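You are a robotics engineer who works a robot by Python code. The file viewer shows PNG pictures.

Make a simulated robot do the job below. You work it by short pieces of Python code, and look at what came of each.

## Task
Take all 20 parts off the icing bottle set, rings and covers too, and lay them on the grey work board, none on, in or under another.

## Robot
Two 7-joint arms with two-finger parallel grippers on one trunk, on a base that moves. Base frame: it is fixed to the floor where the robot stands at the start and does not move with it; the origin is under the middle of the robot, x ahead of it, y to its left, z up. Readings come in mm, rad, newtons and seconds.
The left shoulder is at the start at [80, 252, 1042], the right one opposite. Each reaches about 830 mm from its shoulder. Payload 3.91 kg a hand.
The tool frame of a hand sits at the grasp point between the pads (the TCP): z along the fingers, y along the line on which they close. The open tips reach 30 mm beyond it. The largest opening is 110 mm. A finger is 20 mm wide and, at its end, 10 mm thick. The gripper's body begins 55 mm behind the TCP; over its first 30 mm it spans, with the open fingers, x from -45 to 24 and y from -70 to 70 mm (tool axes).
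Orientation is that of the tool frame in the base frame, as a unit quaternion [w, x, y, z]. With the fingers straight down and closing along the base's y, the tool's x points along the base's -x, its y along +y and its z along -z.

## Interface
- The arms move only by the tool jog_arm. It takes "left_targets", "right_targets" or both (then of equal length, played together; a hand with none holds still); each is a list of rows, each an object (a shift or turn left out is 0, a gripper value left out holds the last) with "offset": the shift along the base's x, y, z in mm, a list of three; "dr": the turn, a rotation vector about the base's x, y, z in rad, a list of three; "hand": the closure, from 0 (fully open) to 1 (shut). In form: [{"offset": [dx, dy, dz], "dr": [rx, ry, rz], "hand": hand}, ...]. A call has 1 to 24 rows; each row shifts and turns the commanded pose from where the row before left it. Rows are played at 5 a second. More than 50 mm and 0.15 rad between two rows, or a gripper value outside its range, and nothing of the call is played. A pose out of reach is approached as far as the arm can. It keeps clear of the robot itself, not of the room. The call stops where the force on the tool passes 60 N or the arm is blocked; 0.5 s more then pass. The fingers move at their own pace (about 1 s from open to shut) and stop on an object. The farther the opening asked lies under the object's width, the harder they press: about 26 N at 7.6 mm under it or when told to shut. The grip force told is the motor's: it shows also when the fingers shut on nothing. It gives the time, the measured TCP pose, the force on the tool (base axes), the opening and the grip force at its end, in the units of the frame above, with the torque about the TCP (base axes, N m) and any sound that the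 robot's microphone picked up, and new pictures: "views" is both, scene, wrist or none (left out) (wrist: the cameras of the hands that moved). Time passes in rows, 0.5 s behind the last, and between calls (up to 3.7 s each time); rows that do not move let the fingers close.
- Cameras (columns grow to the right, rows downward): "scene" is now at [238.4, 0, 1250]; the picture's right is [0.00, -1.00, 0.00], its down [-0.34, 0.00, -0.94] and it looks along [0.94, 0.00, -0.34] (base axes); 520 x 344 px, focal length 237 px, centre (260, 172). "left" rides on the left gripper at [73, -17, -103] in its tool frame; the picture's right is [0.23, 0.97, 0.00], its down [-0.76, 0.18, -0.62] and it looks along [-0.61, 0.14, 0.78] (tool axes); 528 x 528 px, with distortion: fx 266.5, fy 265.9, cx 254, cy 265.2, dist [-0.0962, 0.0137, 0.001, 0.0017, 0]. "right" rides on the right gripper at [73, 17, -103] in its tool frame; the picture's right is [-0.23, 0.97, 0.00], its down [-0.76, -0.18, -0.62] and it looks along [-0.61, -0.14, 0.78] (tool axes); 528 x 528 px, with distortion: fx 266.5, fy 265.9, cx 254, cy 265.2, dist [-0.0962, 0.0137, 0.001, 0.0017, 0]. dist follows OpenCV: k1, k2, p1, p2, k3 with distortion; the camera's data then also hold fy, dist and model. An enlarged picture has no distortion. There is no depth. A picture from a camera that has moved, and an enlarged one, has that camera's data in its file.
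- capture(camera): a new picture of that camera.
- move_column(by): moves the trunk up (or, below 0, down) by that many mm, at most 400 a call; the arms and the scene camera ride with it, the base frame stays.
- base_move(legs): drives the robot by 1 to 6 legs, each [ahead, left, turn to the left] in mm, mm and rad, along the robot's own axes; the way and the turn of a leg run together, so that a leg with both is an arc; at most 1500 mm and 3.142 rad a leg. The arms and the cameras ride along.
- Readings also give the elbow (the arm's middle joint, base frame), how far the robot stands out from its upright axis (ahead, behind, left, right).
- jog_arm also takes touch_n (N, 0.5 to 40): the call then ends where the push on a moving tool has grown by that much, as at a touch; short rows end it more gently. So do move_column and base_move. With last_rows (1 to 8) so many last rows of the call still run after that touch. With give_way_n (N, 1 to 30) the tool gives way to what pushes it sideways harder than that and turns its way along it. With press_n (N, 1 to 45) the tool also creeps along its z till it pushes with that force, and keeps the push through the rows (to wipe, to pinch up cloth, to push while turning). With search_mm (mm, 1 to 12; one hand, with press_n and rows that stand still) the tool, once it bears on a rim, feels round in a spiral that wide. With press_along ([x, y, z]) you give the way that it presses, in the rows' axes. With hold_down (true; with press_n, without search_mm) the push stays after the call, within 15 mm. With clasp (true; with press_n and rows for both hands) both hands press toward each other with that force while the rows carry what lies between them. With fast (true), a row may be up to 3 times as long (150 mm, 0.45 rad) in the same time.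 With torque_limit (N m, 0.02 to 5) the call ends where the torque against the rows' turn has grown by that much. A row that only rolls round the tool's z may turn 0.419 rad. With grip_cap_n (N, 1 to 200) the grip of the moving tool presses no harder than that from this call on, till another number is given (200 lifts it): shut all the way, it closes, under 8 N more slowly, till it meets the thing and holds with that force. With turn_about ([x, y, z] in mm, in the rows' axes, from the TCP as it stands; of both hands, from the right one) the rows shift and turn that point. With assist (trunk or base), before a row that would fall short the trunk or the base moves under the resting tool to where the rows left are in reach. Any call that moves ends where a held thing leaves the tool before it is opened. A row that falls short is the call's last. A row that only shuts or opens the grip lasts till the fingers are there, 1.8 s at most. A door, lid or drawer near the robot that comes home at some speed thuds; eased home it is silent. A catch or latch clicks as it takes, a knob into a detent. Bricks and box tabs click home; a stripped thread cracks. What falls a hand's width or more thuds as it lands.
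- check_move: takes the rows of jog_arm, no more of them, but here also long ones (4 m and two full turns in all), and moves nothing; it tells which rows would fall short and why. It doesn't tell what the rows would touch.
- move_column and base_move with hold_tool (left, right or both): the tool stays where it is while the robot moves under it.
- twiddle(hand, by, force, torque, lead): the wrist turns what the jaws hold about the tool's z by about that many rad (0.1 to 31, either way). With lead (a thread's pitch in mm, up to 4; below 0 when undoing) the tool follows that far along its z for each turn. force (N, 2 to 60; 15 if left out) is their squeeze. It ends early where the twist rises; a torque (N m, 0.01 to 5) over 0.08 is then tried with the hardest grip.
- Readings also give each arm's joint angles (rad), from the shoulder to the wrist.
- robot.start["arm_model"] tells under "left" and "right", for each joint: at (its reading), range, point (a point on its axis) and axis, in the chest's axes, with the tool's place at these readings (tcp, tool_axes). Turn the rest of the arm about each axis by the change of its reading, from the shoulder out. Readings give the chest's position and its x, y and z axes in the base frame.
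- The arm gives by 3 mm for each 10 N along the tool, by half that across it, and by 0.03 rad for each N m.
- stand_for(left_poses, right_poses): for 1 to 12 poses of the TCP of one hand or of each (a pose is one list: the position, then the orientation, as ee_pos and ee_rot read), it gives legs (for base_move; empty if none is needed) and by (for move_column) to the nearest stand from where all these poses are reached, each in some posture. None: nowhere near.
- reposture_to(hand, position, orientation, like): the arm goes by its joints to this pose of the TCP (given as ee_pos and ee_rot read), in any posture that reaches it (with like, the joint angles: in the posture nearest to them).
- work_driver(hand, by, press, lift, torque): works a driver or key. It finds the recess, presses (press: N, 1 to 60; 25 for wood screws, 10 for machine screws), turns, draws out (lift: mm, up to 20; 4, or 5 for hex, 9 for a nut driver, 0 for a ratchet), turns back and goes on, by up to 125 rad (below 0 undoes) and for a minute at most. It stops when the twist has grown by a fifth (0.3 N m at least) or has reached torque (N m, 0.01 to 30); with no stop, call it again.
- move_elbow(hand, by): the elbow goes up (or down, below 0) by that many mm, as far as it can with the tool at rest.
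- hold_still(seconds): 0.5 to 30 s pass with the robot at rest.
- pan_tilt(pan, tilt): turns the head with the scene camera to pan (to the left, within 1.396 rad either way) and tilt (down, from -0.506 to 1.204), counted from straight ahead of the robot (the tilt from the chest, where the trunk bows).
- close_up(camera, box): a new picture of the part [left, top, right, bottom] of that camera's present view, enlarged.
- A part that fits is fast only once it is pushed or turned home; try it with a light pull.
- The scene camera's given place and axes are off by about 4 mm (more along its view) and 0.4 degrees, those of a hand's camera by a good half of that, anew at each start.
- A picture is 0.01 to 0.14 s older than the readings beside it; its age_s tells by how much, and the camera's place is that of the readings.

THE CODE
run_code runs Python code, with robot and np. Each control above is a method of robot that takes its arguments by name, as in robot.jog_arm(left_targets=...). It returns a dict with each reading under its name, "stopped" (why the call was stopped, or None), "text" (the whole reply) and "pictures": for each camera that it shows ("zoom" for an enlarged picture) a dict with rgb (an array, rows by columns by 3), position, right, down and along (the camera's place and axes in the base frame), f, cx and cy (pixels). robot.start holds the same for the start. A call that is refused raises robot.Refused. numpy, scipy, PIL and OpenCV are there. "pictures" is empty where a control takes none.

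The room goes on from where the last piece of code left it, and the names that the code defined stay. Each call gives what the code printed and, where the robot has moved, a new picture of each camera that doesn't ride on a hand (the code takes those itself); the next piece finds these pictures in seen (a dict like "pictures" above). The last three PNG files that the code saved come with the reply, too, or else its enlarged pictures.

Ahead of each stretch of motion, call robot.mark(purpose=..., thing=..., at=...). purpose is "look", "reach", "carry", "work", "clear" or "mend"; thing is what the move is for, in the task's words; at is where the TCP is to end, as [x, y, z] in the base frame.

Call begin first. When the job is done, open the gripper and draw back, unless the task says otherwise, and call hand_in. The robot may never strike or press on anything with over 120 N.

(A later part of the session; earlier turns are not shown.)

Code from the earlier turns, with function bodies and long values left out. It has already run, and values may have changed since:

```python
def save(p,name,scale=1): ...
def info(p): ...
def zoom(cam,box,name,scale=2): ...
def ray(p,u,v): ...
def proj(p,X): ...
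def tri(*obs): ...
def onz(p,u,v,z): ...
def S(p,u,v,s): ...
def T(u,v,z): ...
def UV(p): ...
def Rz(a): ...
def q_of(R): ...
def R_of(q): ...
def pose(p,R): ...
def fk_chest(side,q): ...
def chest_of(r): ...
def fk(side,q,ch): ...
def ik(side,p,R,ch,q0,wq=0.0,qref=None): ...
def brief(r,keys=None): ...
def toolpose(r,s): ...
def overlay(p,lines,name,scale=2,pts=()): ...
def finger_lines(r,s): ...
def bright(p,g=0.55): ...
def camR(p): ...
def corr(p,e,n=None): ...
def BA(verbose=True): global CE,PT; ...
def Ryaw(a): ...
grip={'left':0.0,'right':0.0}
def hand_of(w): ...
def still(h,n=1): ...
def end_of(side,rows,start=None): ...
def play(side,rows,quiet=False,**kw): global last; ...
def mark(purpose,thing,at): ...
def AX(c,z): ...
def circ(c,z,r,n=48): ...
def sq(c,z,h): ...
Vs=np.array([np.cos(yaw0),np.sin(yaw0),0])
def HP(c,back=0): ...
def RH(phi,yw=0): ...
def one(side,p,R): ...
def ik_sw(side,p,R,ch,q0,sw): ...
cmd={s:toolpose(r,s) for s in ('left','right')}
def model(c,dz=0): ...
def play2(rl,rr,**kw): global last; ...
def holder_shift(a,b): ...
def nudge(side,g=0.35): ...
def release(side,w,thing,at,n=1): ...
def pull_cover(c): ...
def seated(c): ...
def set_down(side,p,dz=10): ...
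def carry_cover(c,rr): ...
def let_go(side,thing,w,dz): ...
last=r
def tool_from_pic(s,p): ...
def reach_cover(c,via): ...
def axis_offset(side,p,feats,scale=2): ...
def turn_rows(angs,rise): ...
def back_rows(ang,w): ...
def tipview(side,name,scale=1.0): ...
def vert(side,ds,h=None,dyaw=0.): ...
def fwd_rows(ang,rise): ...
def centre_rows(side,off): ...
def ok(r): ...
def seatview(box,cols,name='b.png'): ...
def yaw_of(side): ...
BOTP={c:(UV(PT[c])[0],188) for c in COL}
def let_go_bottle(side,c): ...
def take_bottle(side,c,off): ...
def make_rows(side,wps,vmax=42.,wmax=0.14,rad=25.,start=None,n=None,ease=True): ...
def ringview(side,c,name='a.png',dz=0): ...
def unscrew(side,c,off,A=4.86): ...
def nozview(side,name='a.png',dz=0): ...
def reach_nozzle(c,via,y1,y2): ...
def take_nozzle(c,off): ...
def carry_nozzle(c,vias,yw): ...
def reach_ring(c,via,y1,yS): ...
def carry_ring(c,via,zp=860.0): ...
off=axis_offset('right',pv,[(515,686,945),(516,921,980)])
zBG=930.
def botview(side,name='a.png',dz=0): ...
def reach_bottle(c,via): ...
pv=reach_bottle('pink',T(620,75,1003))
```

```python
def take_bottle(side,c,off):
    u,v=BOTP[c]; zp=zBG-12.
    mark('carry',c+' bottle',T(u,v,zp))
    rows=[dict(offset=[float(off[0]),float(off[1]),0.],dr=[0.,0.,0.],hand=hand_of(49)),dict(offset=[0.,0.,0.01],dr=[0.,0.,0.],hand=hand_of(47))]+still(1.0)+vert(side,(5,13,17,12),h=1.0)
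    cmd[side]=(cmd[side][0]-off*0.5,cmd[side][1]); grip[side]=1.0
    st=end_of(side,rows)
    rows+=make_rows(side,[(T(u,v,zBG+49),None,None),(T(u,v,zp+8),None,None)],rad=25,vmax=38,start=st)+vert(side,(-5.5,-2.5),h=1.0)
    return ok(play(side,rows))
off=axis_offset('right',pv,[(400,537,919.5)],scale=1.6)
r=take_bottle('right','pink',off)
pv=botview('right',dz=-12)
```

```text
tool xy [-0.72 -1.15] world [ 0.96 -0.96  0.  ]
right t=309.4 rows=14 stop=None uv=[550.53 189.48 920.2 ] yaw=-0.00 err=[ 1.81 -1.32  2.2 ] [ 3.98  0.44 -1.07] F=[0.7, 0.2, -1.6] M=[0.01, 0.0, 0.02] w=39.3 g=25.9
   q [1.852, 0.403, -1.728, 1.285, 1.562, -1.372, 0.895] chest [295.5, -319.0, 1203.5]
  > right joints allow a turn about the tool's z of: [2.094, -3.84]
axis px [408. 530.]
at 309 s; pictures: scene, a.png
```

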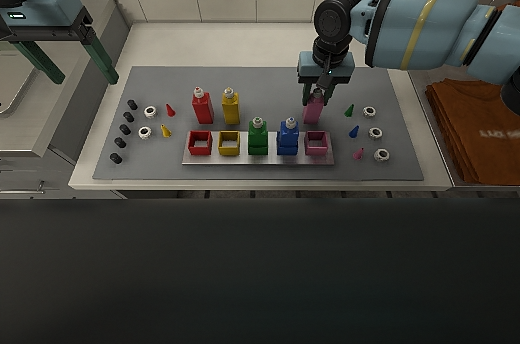

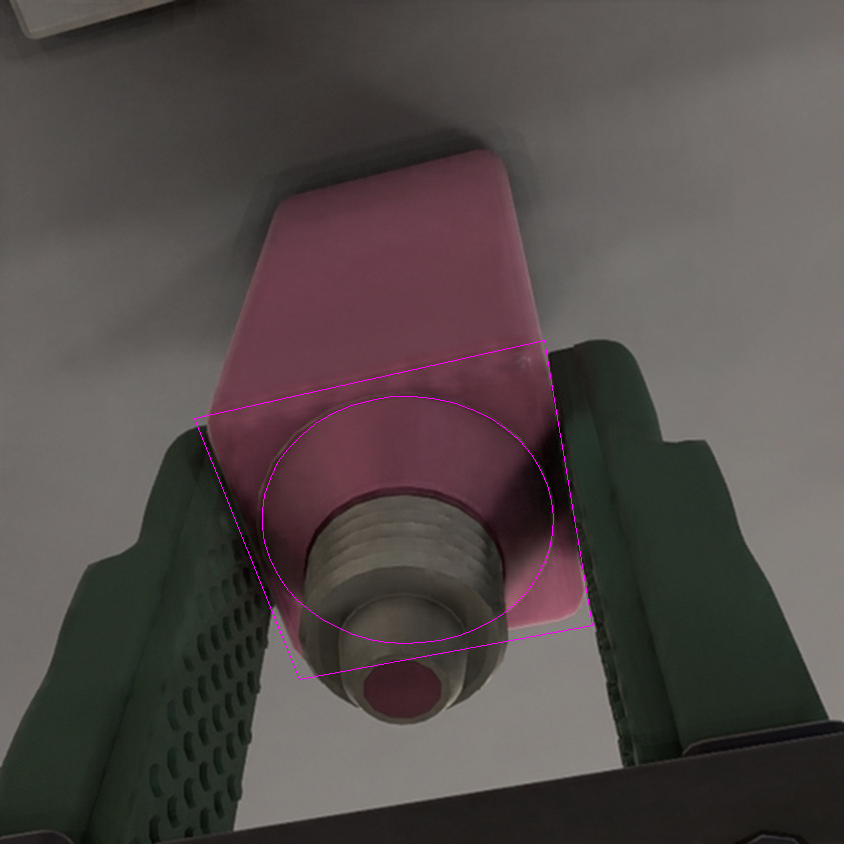

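```python
r=play('right',vert('right',[-1.5]),quiet=True)
r=let_go_bottle('right','pink')
pv=reach_bottle('blue',T(520,148,1010))
```

```text
right t=309.6 rows=1 stop=None uv=[550.72 189.43 920.2 ] yaw=-0.00 err=[ 1.81 -1.52  3.7 ] [ 1.99  0.22 -1.07] F=[-0.7, -0.5, 2.3] M=[-0.09, 0.01, 0.01] w=39.3 g=26.0
  > right joints allow a turn about the tool's z of: [2.094, -3.84]
right t=311.1 rows=4 stop=None uv=[550.21 188.52 989.7 ] yaw=-0.00 err=[ 0.81 -1.22  1.2 ] [ 2.21 -1.77 -1.07] F=[0.3, -0.7, 1.0] M=[0.01, -0.02, 0.02] w=53.6 g=0.1
  > right joints allow a turn about the tool's z of: [2.094, -3.84]
right t=312.9 rows=6 stop=None uv=[477.3   86.99 928.6 ] yaw=-0.00 err=[ 0.14 -0.3  -1.4 ] [-3.98 -0.44 -3.06] F=[0.5, 0.2, -0.4] M=[-0.01, -0.03, -0.02] w=52.7 g=0.2
   q [1.894, 0.382, -1.759, 1.674, 1.522, -1.379, 1.307] chest [295.0, -319.3, 1202.2]
  > right joints allow a turn about the tool's z of: [1.745, -4.189]
axis px [408. 530.]
at 313 s; pictures: scene, a.png
```

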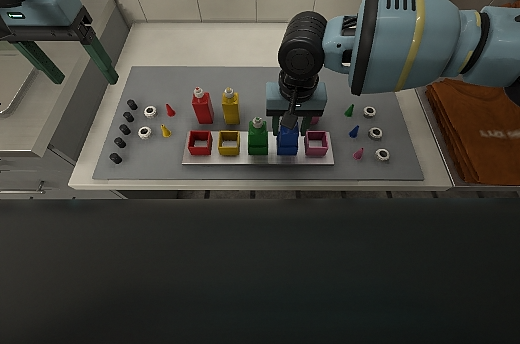

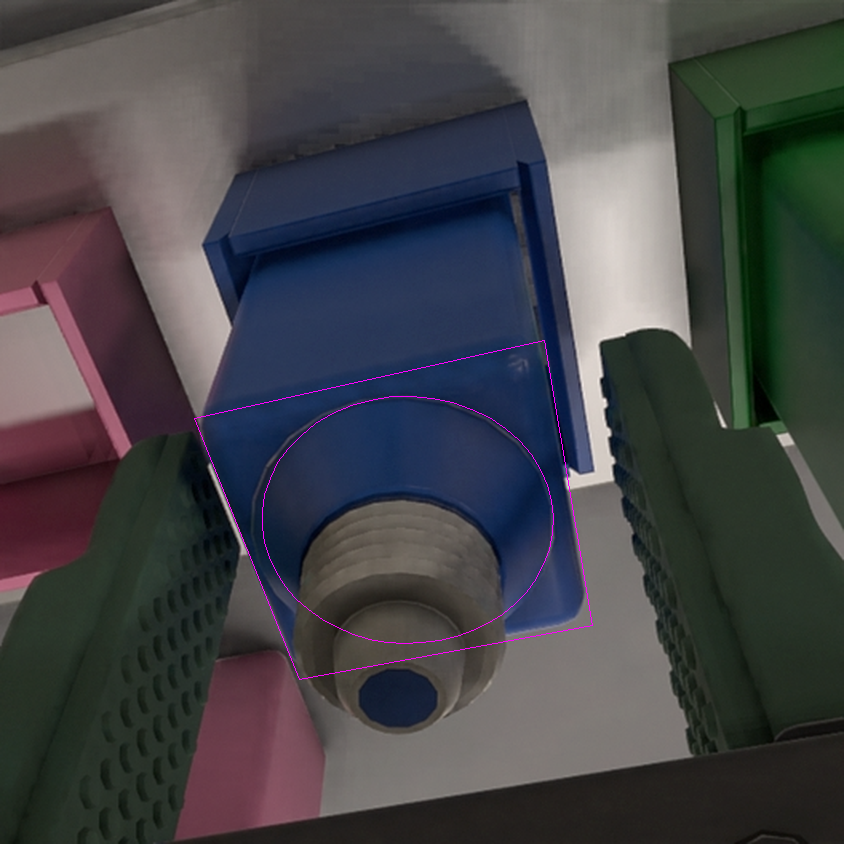

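```python
off=axis_offset('right',pv,[(403,532,919.5)],scale=1.6)
r=take_bottle('right','blue',off)
pv=botview('right',dz=-12)
```

```text
tool xy [-0.1  -0.62] world [ 0.24 -0.59  0.  ]
right t=316.3 rows=14 stop=None uv=[479.35 189.51 917.8 ] yaw=-0.00 err=[ 2.   -1.98 -0.2 ] [-3.98 -0.44 -3.06] F=[0.6, -0.1, -0.3] M=[-0.01, -0.07, 0.0] w=39.9 g=26.0
   q [1.845, 0.22, -1.723, 1.162, 1.566, -1.389, 0.958] chest [295.3, -319.2, 1201.8]
  > right joints allow a turn about the tool's z of: [1.92, -3.84]
axis px [408. 530.]
at 316 s; pictures: scene, a.png
```

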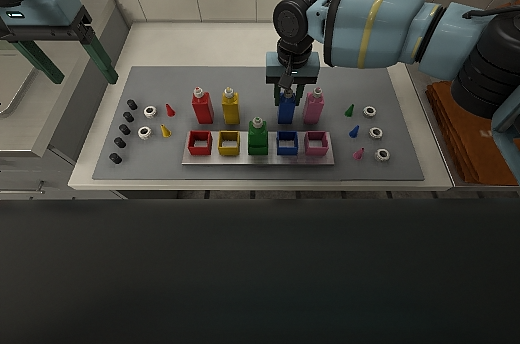

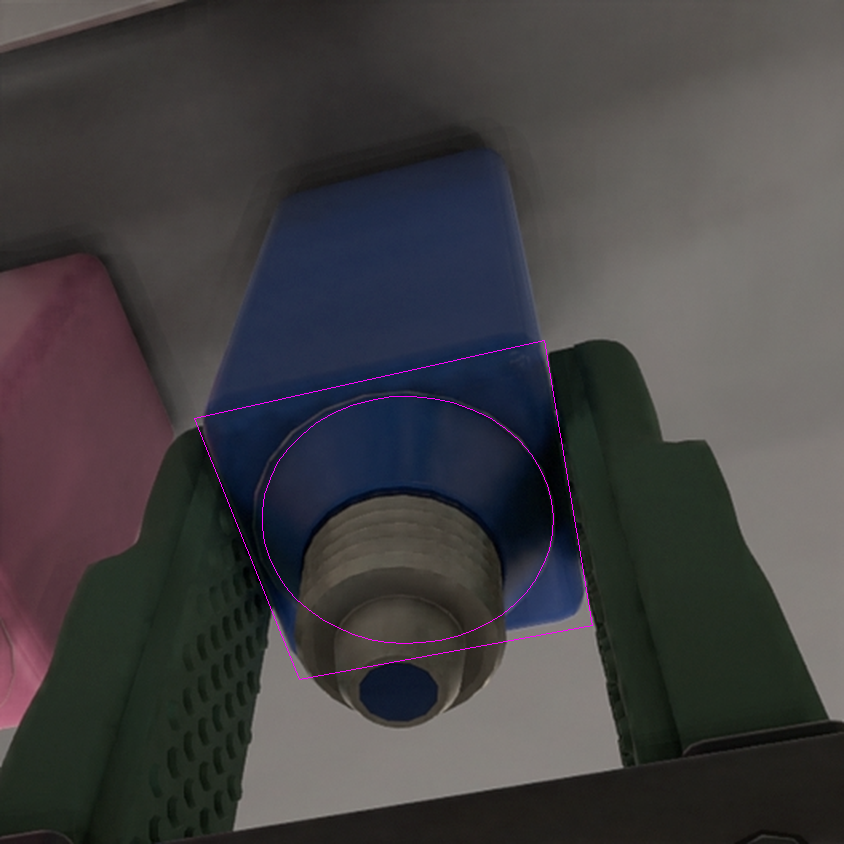

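```python
r=let_go_bottle('right','blue')
pv=reach_bottle('green',T(448,148,1010))
```

```text
right t=317.8 rows=4 stop=None uv=[479.32 188.9  991.2 ] yaw=-0.00 err=[ 1.4  -2.08  1.2 ] [-3.75 -2.43 -3.06] F=[0.3, -0.3, -0.5] M=[-0.01, 0.04, 0.02] w=53.8 g=0.2
  > right joints allow a turn about the tool's z of: [2.094, -3.84]
right t=319.5 rows=6 stop=None uv=[405.64  88.47 931.4 ] yaw=-0.00 err=[ 1.68 -0.4   1.4 ] [-0.44  3.98 -3.06] F=[0.2, 0.6, -0.2] M=[0.03, -0.01, 0.02] w=52.2 g=0.1
   q [1.874, 0.18, -1.737, 1.508, 1.539, -1.393, 1.346] chest [294.9, -318.1, 1203.7]
  > right joints allow a turn about the tool's z of: [1.571, -4.189]
axis px [408. 530.]
at 320 s; pictures: scene, a.png
```

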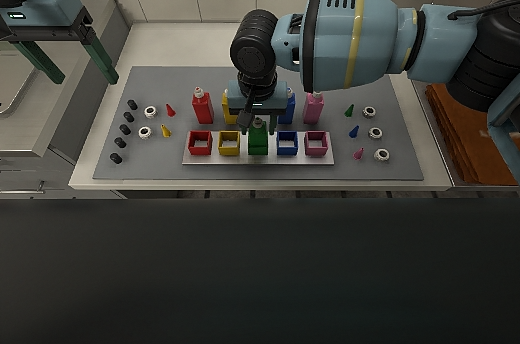

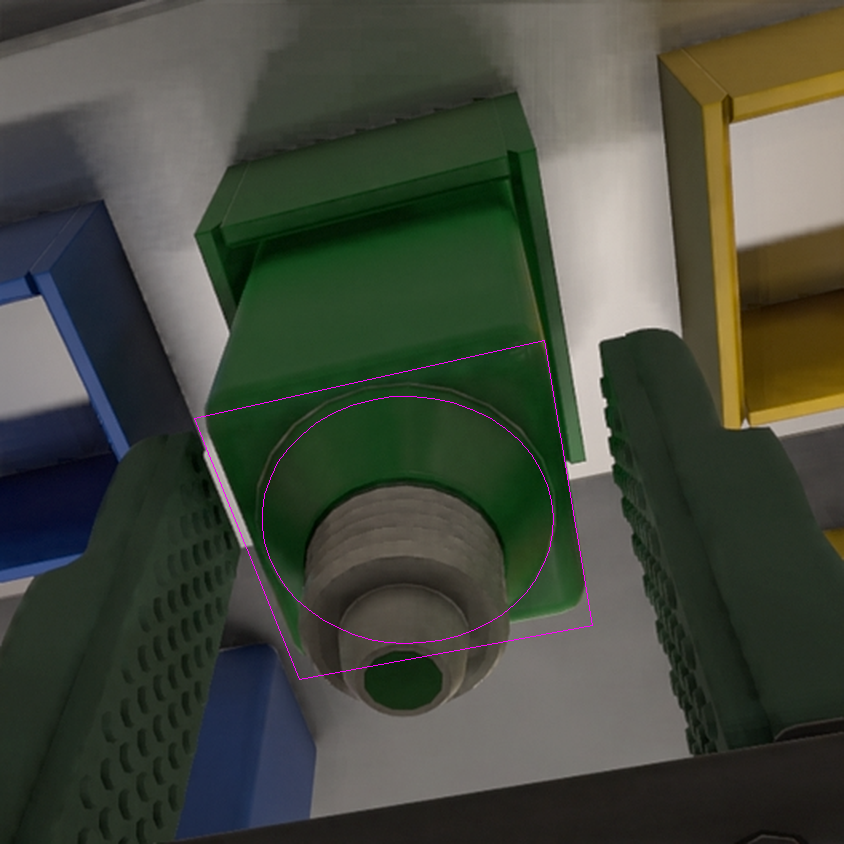

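```python
off=axis_offset('right',pv,[(406,519,919.5)],scale=1.6)
BOTP['green']=(405.5,188)
print(robot.check_move(right_targets=make_rows('right',[(AX('green',977),None,None),(T(405.5,188,979),None,None),(T(405.5,188,917),None,None),(T(405.5,188,995),None,None)]))['text'])
r=take_bottle('right','green',off)
pv=botview('right',dz=-12)
```

```text
tool xy [1.6  0.16] world [-1.6  -0.18  0.  ]
every row is in reach
right t=323.2 rows=15 stop=None uv=[406.97 189.2  919.  ] yaw=-0.00 err=[ 1.49 -1.17  1.  ] [-0.44  3.98 -3.06] F=[0.1, 0.4, -0.9] M=[-0.01, -0.06, 0.01] w=39.3 g=25.9
   q [1.829, 0.014, -1.717, 0.962, 1.583, -1.398, 0.965] chest [294.8, -318.2, 1203.9]
  > right joints allow a turn about the tool's z of: [1.92, -3.84]
axis px [408. 530.]
at 323 s; pictures: scene, a.png
```

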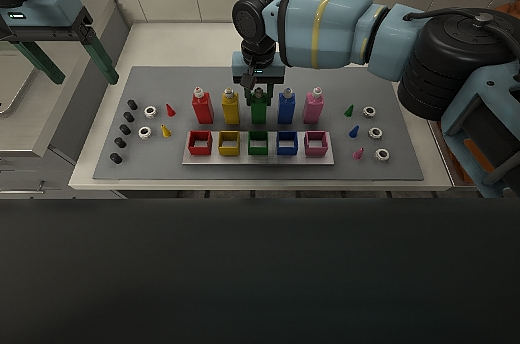

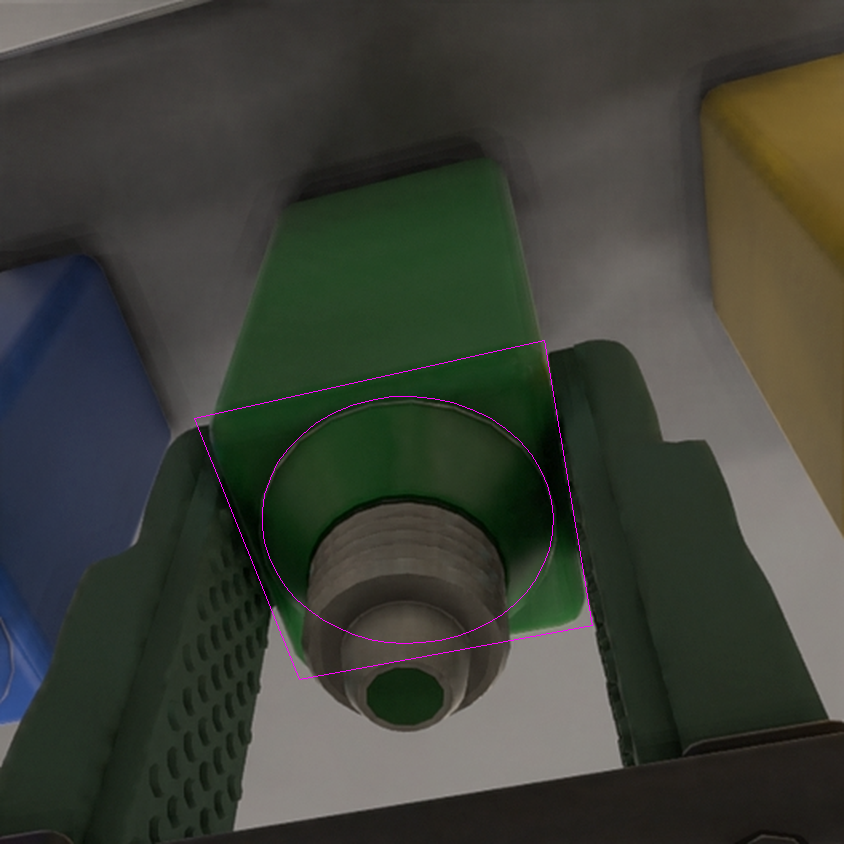

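```python
mark('clear','green bottle',T(690,70,1100))
rows=still(hand_of(52),1)+vert('right',(14,28,34),h=hand_of(52)); grip['right']=hand_of(52)
rows+=make_rows('right',[(cmd['right'][0]+[0,0,120]-15*Vs,None,70),(T(690,70,1100),None,110)],rad=40,vmax=44,start=end_of('right',rows))
r=ok(play('right',rows))
f1=zoom('scene',[85,55,265,185],'a.png',2)
f2=zoom('scene',[170,70,350,189],'b.png',2)
f3=zoom('scene',[260,60,440,185],'c.png',2)
```

```text
right t=326.7 rows=14 stop=None uv=[ 689.5    70.28 1101.1 ] yaw=-0.00 err=[0.17 0.55 1.1 ] [-0.44  3.98 -3.06] F=[0.4, -0.1, 0.7] M=[-0.05, 0.01, 0.03] w=107.9 g=0.0
   q [2.138, 0.962, -1.58, 1.895, 1.751, -1.695, 0.955] chest [293.3, -319.4, 1206.7]
  > right joints allow a turn about the tool's z of: [2.094, -3.84]
at 327 s; pictures: scene, a.png, b.png, c.png
```

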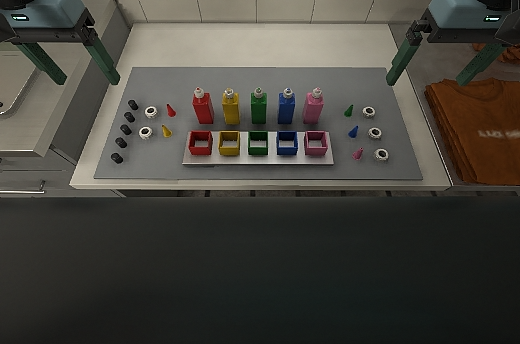

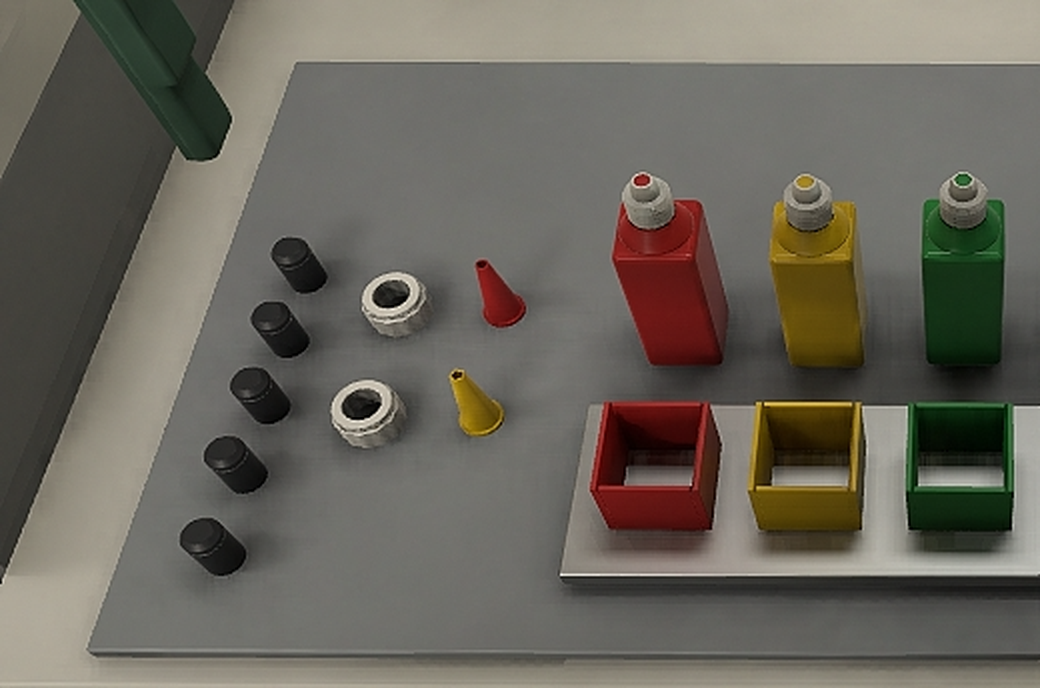

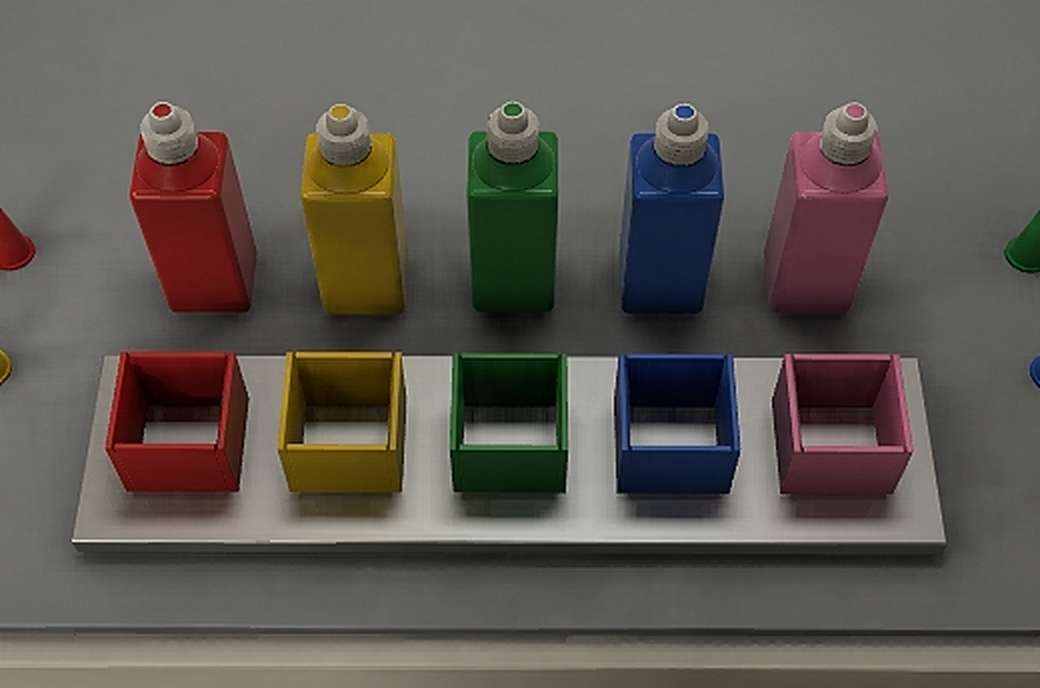

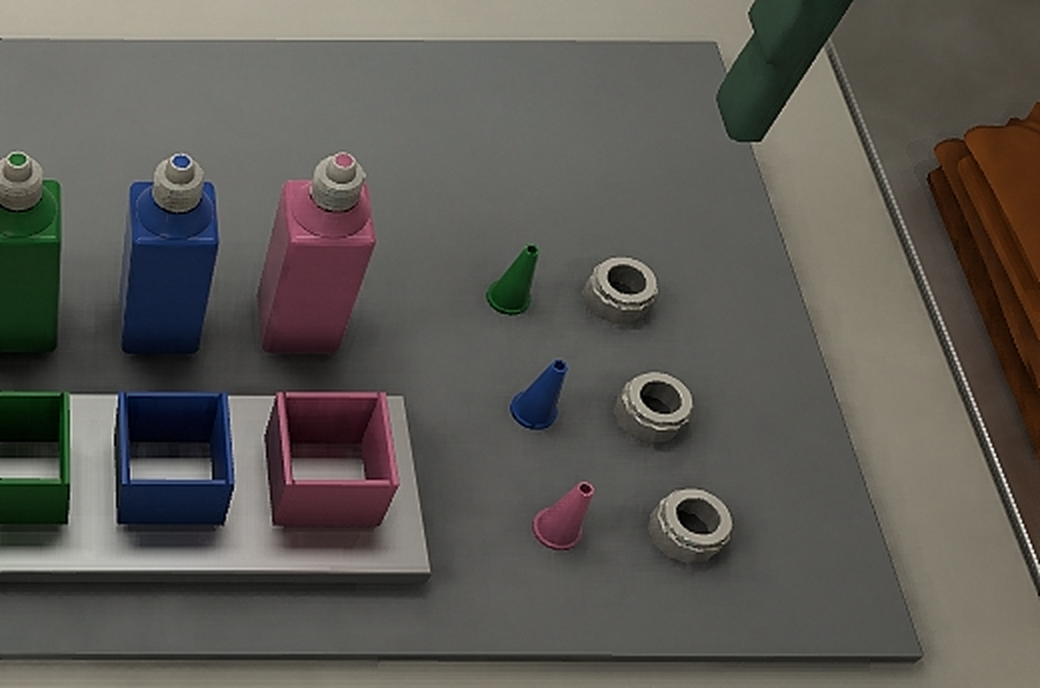

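Request:
hand_in()

```text
Handed in.
```

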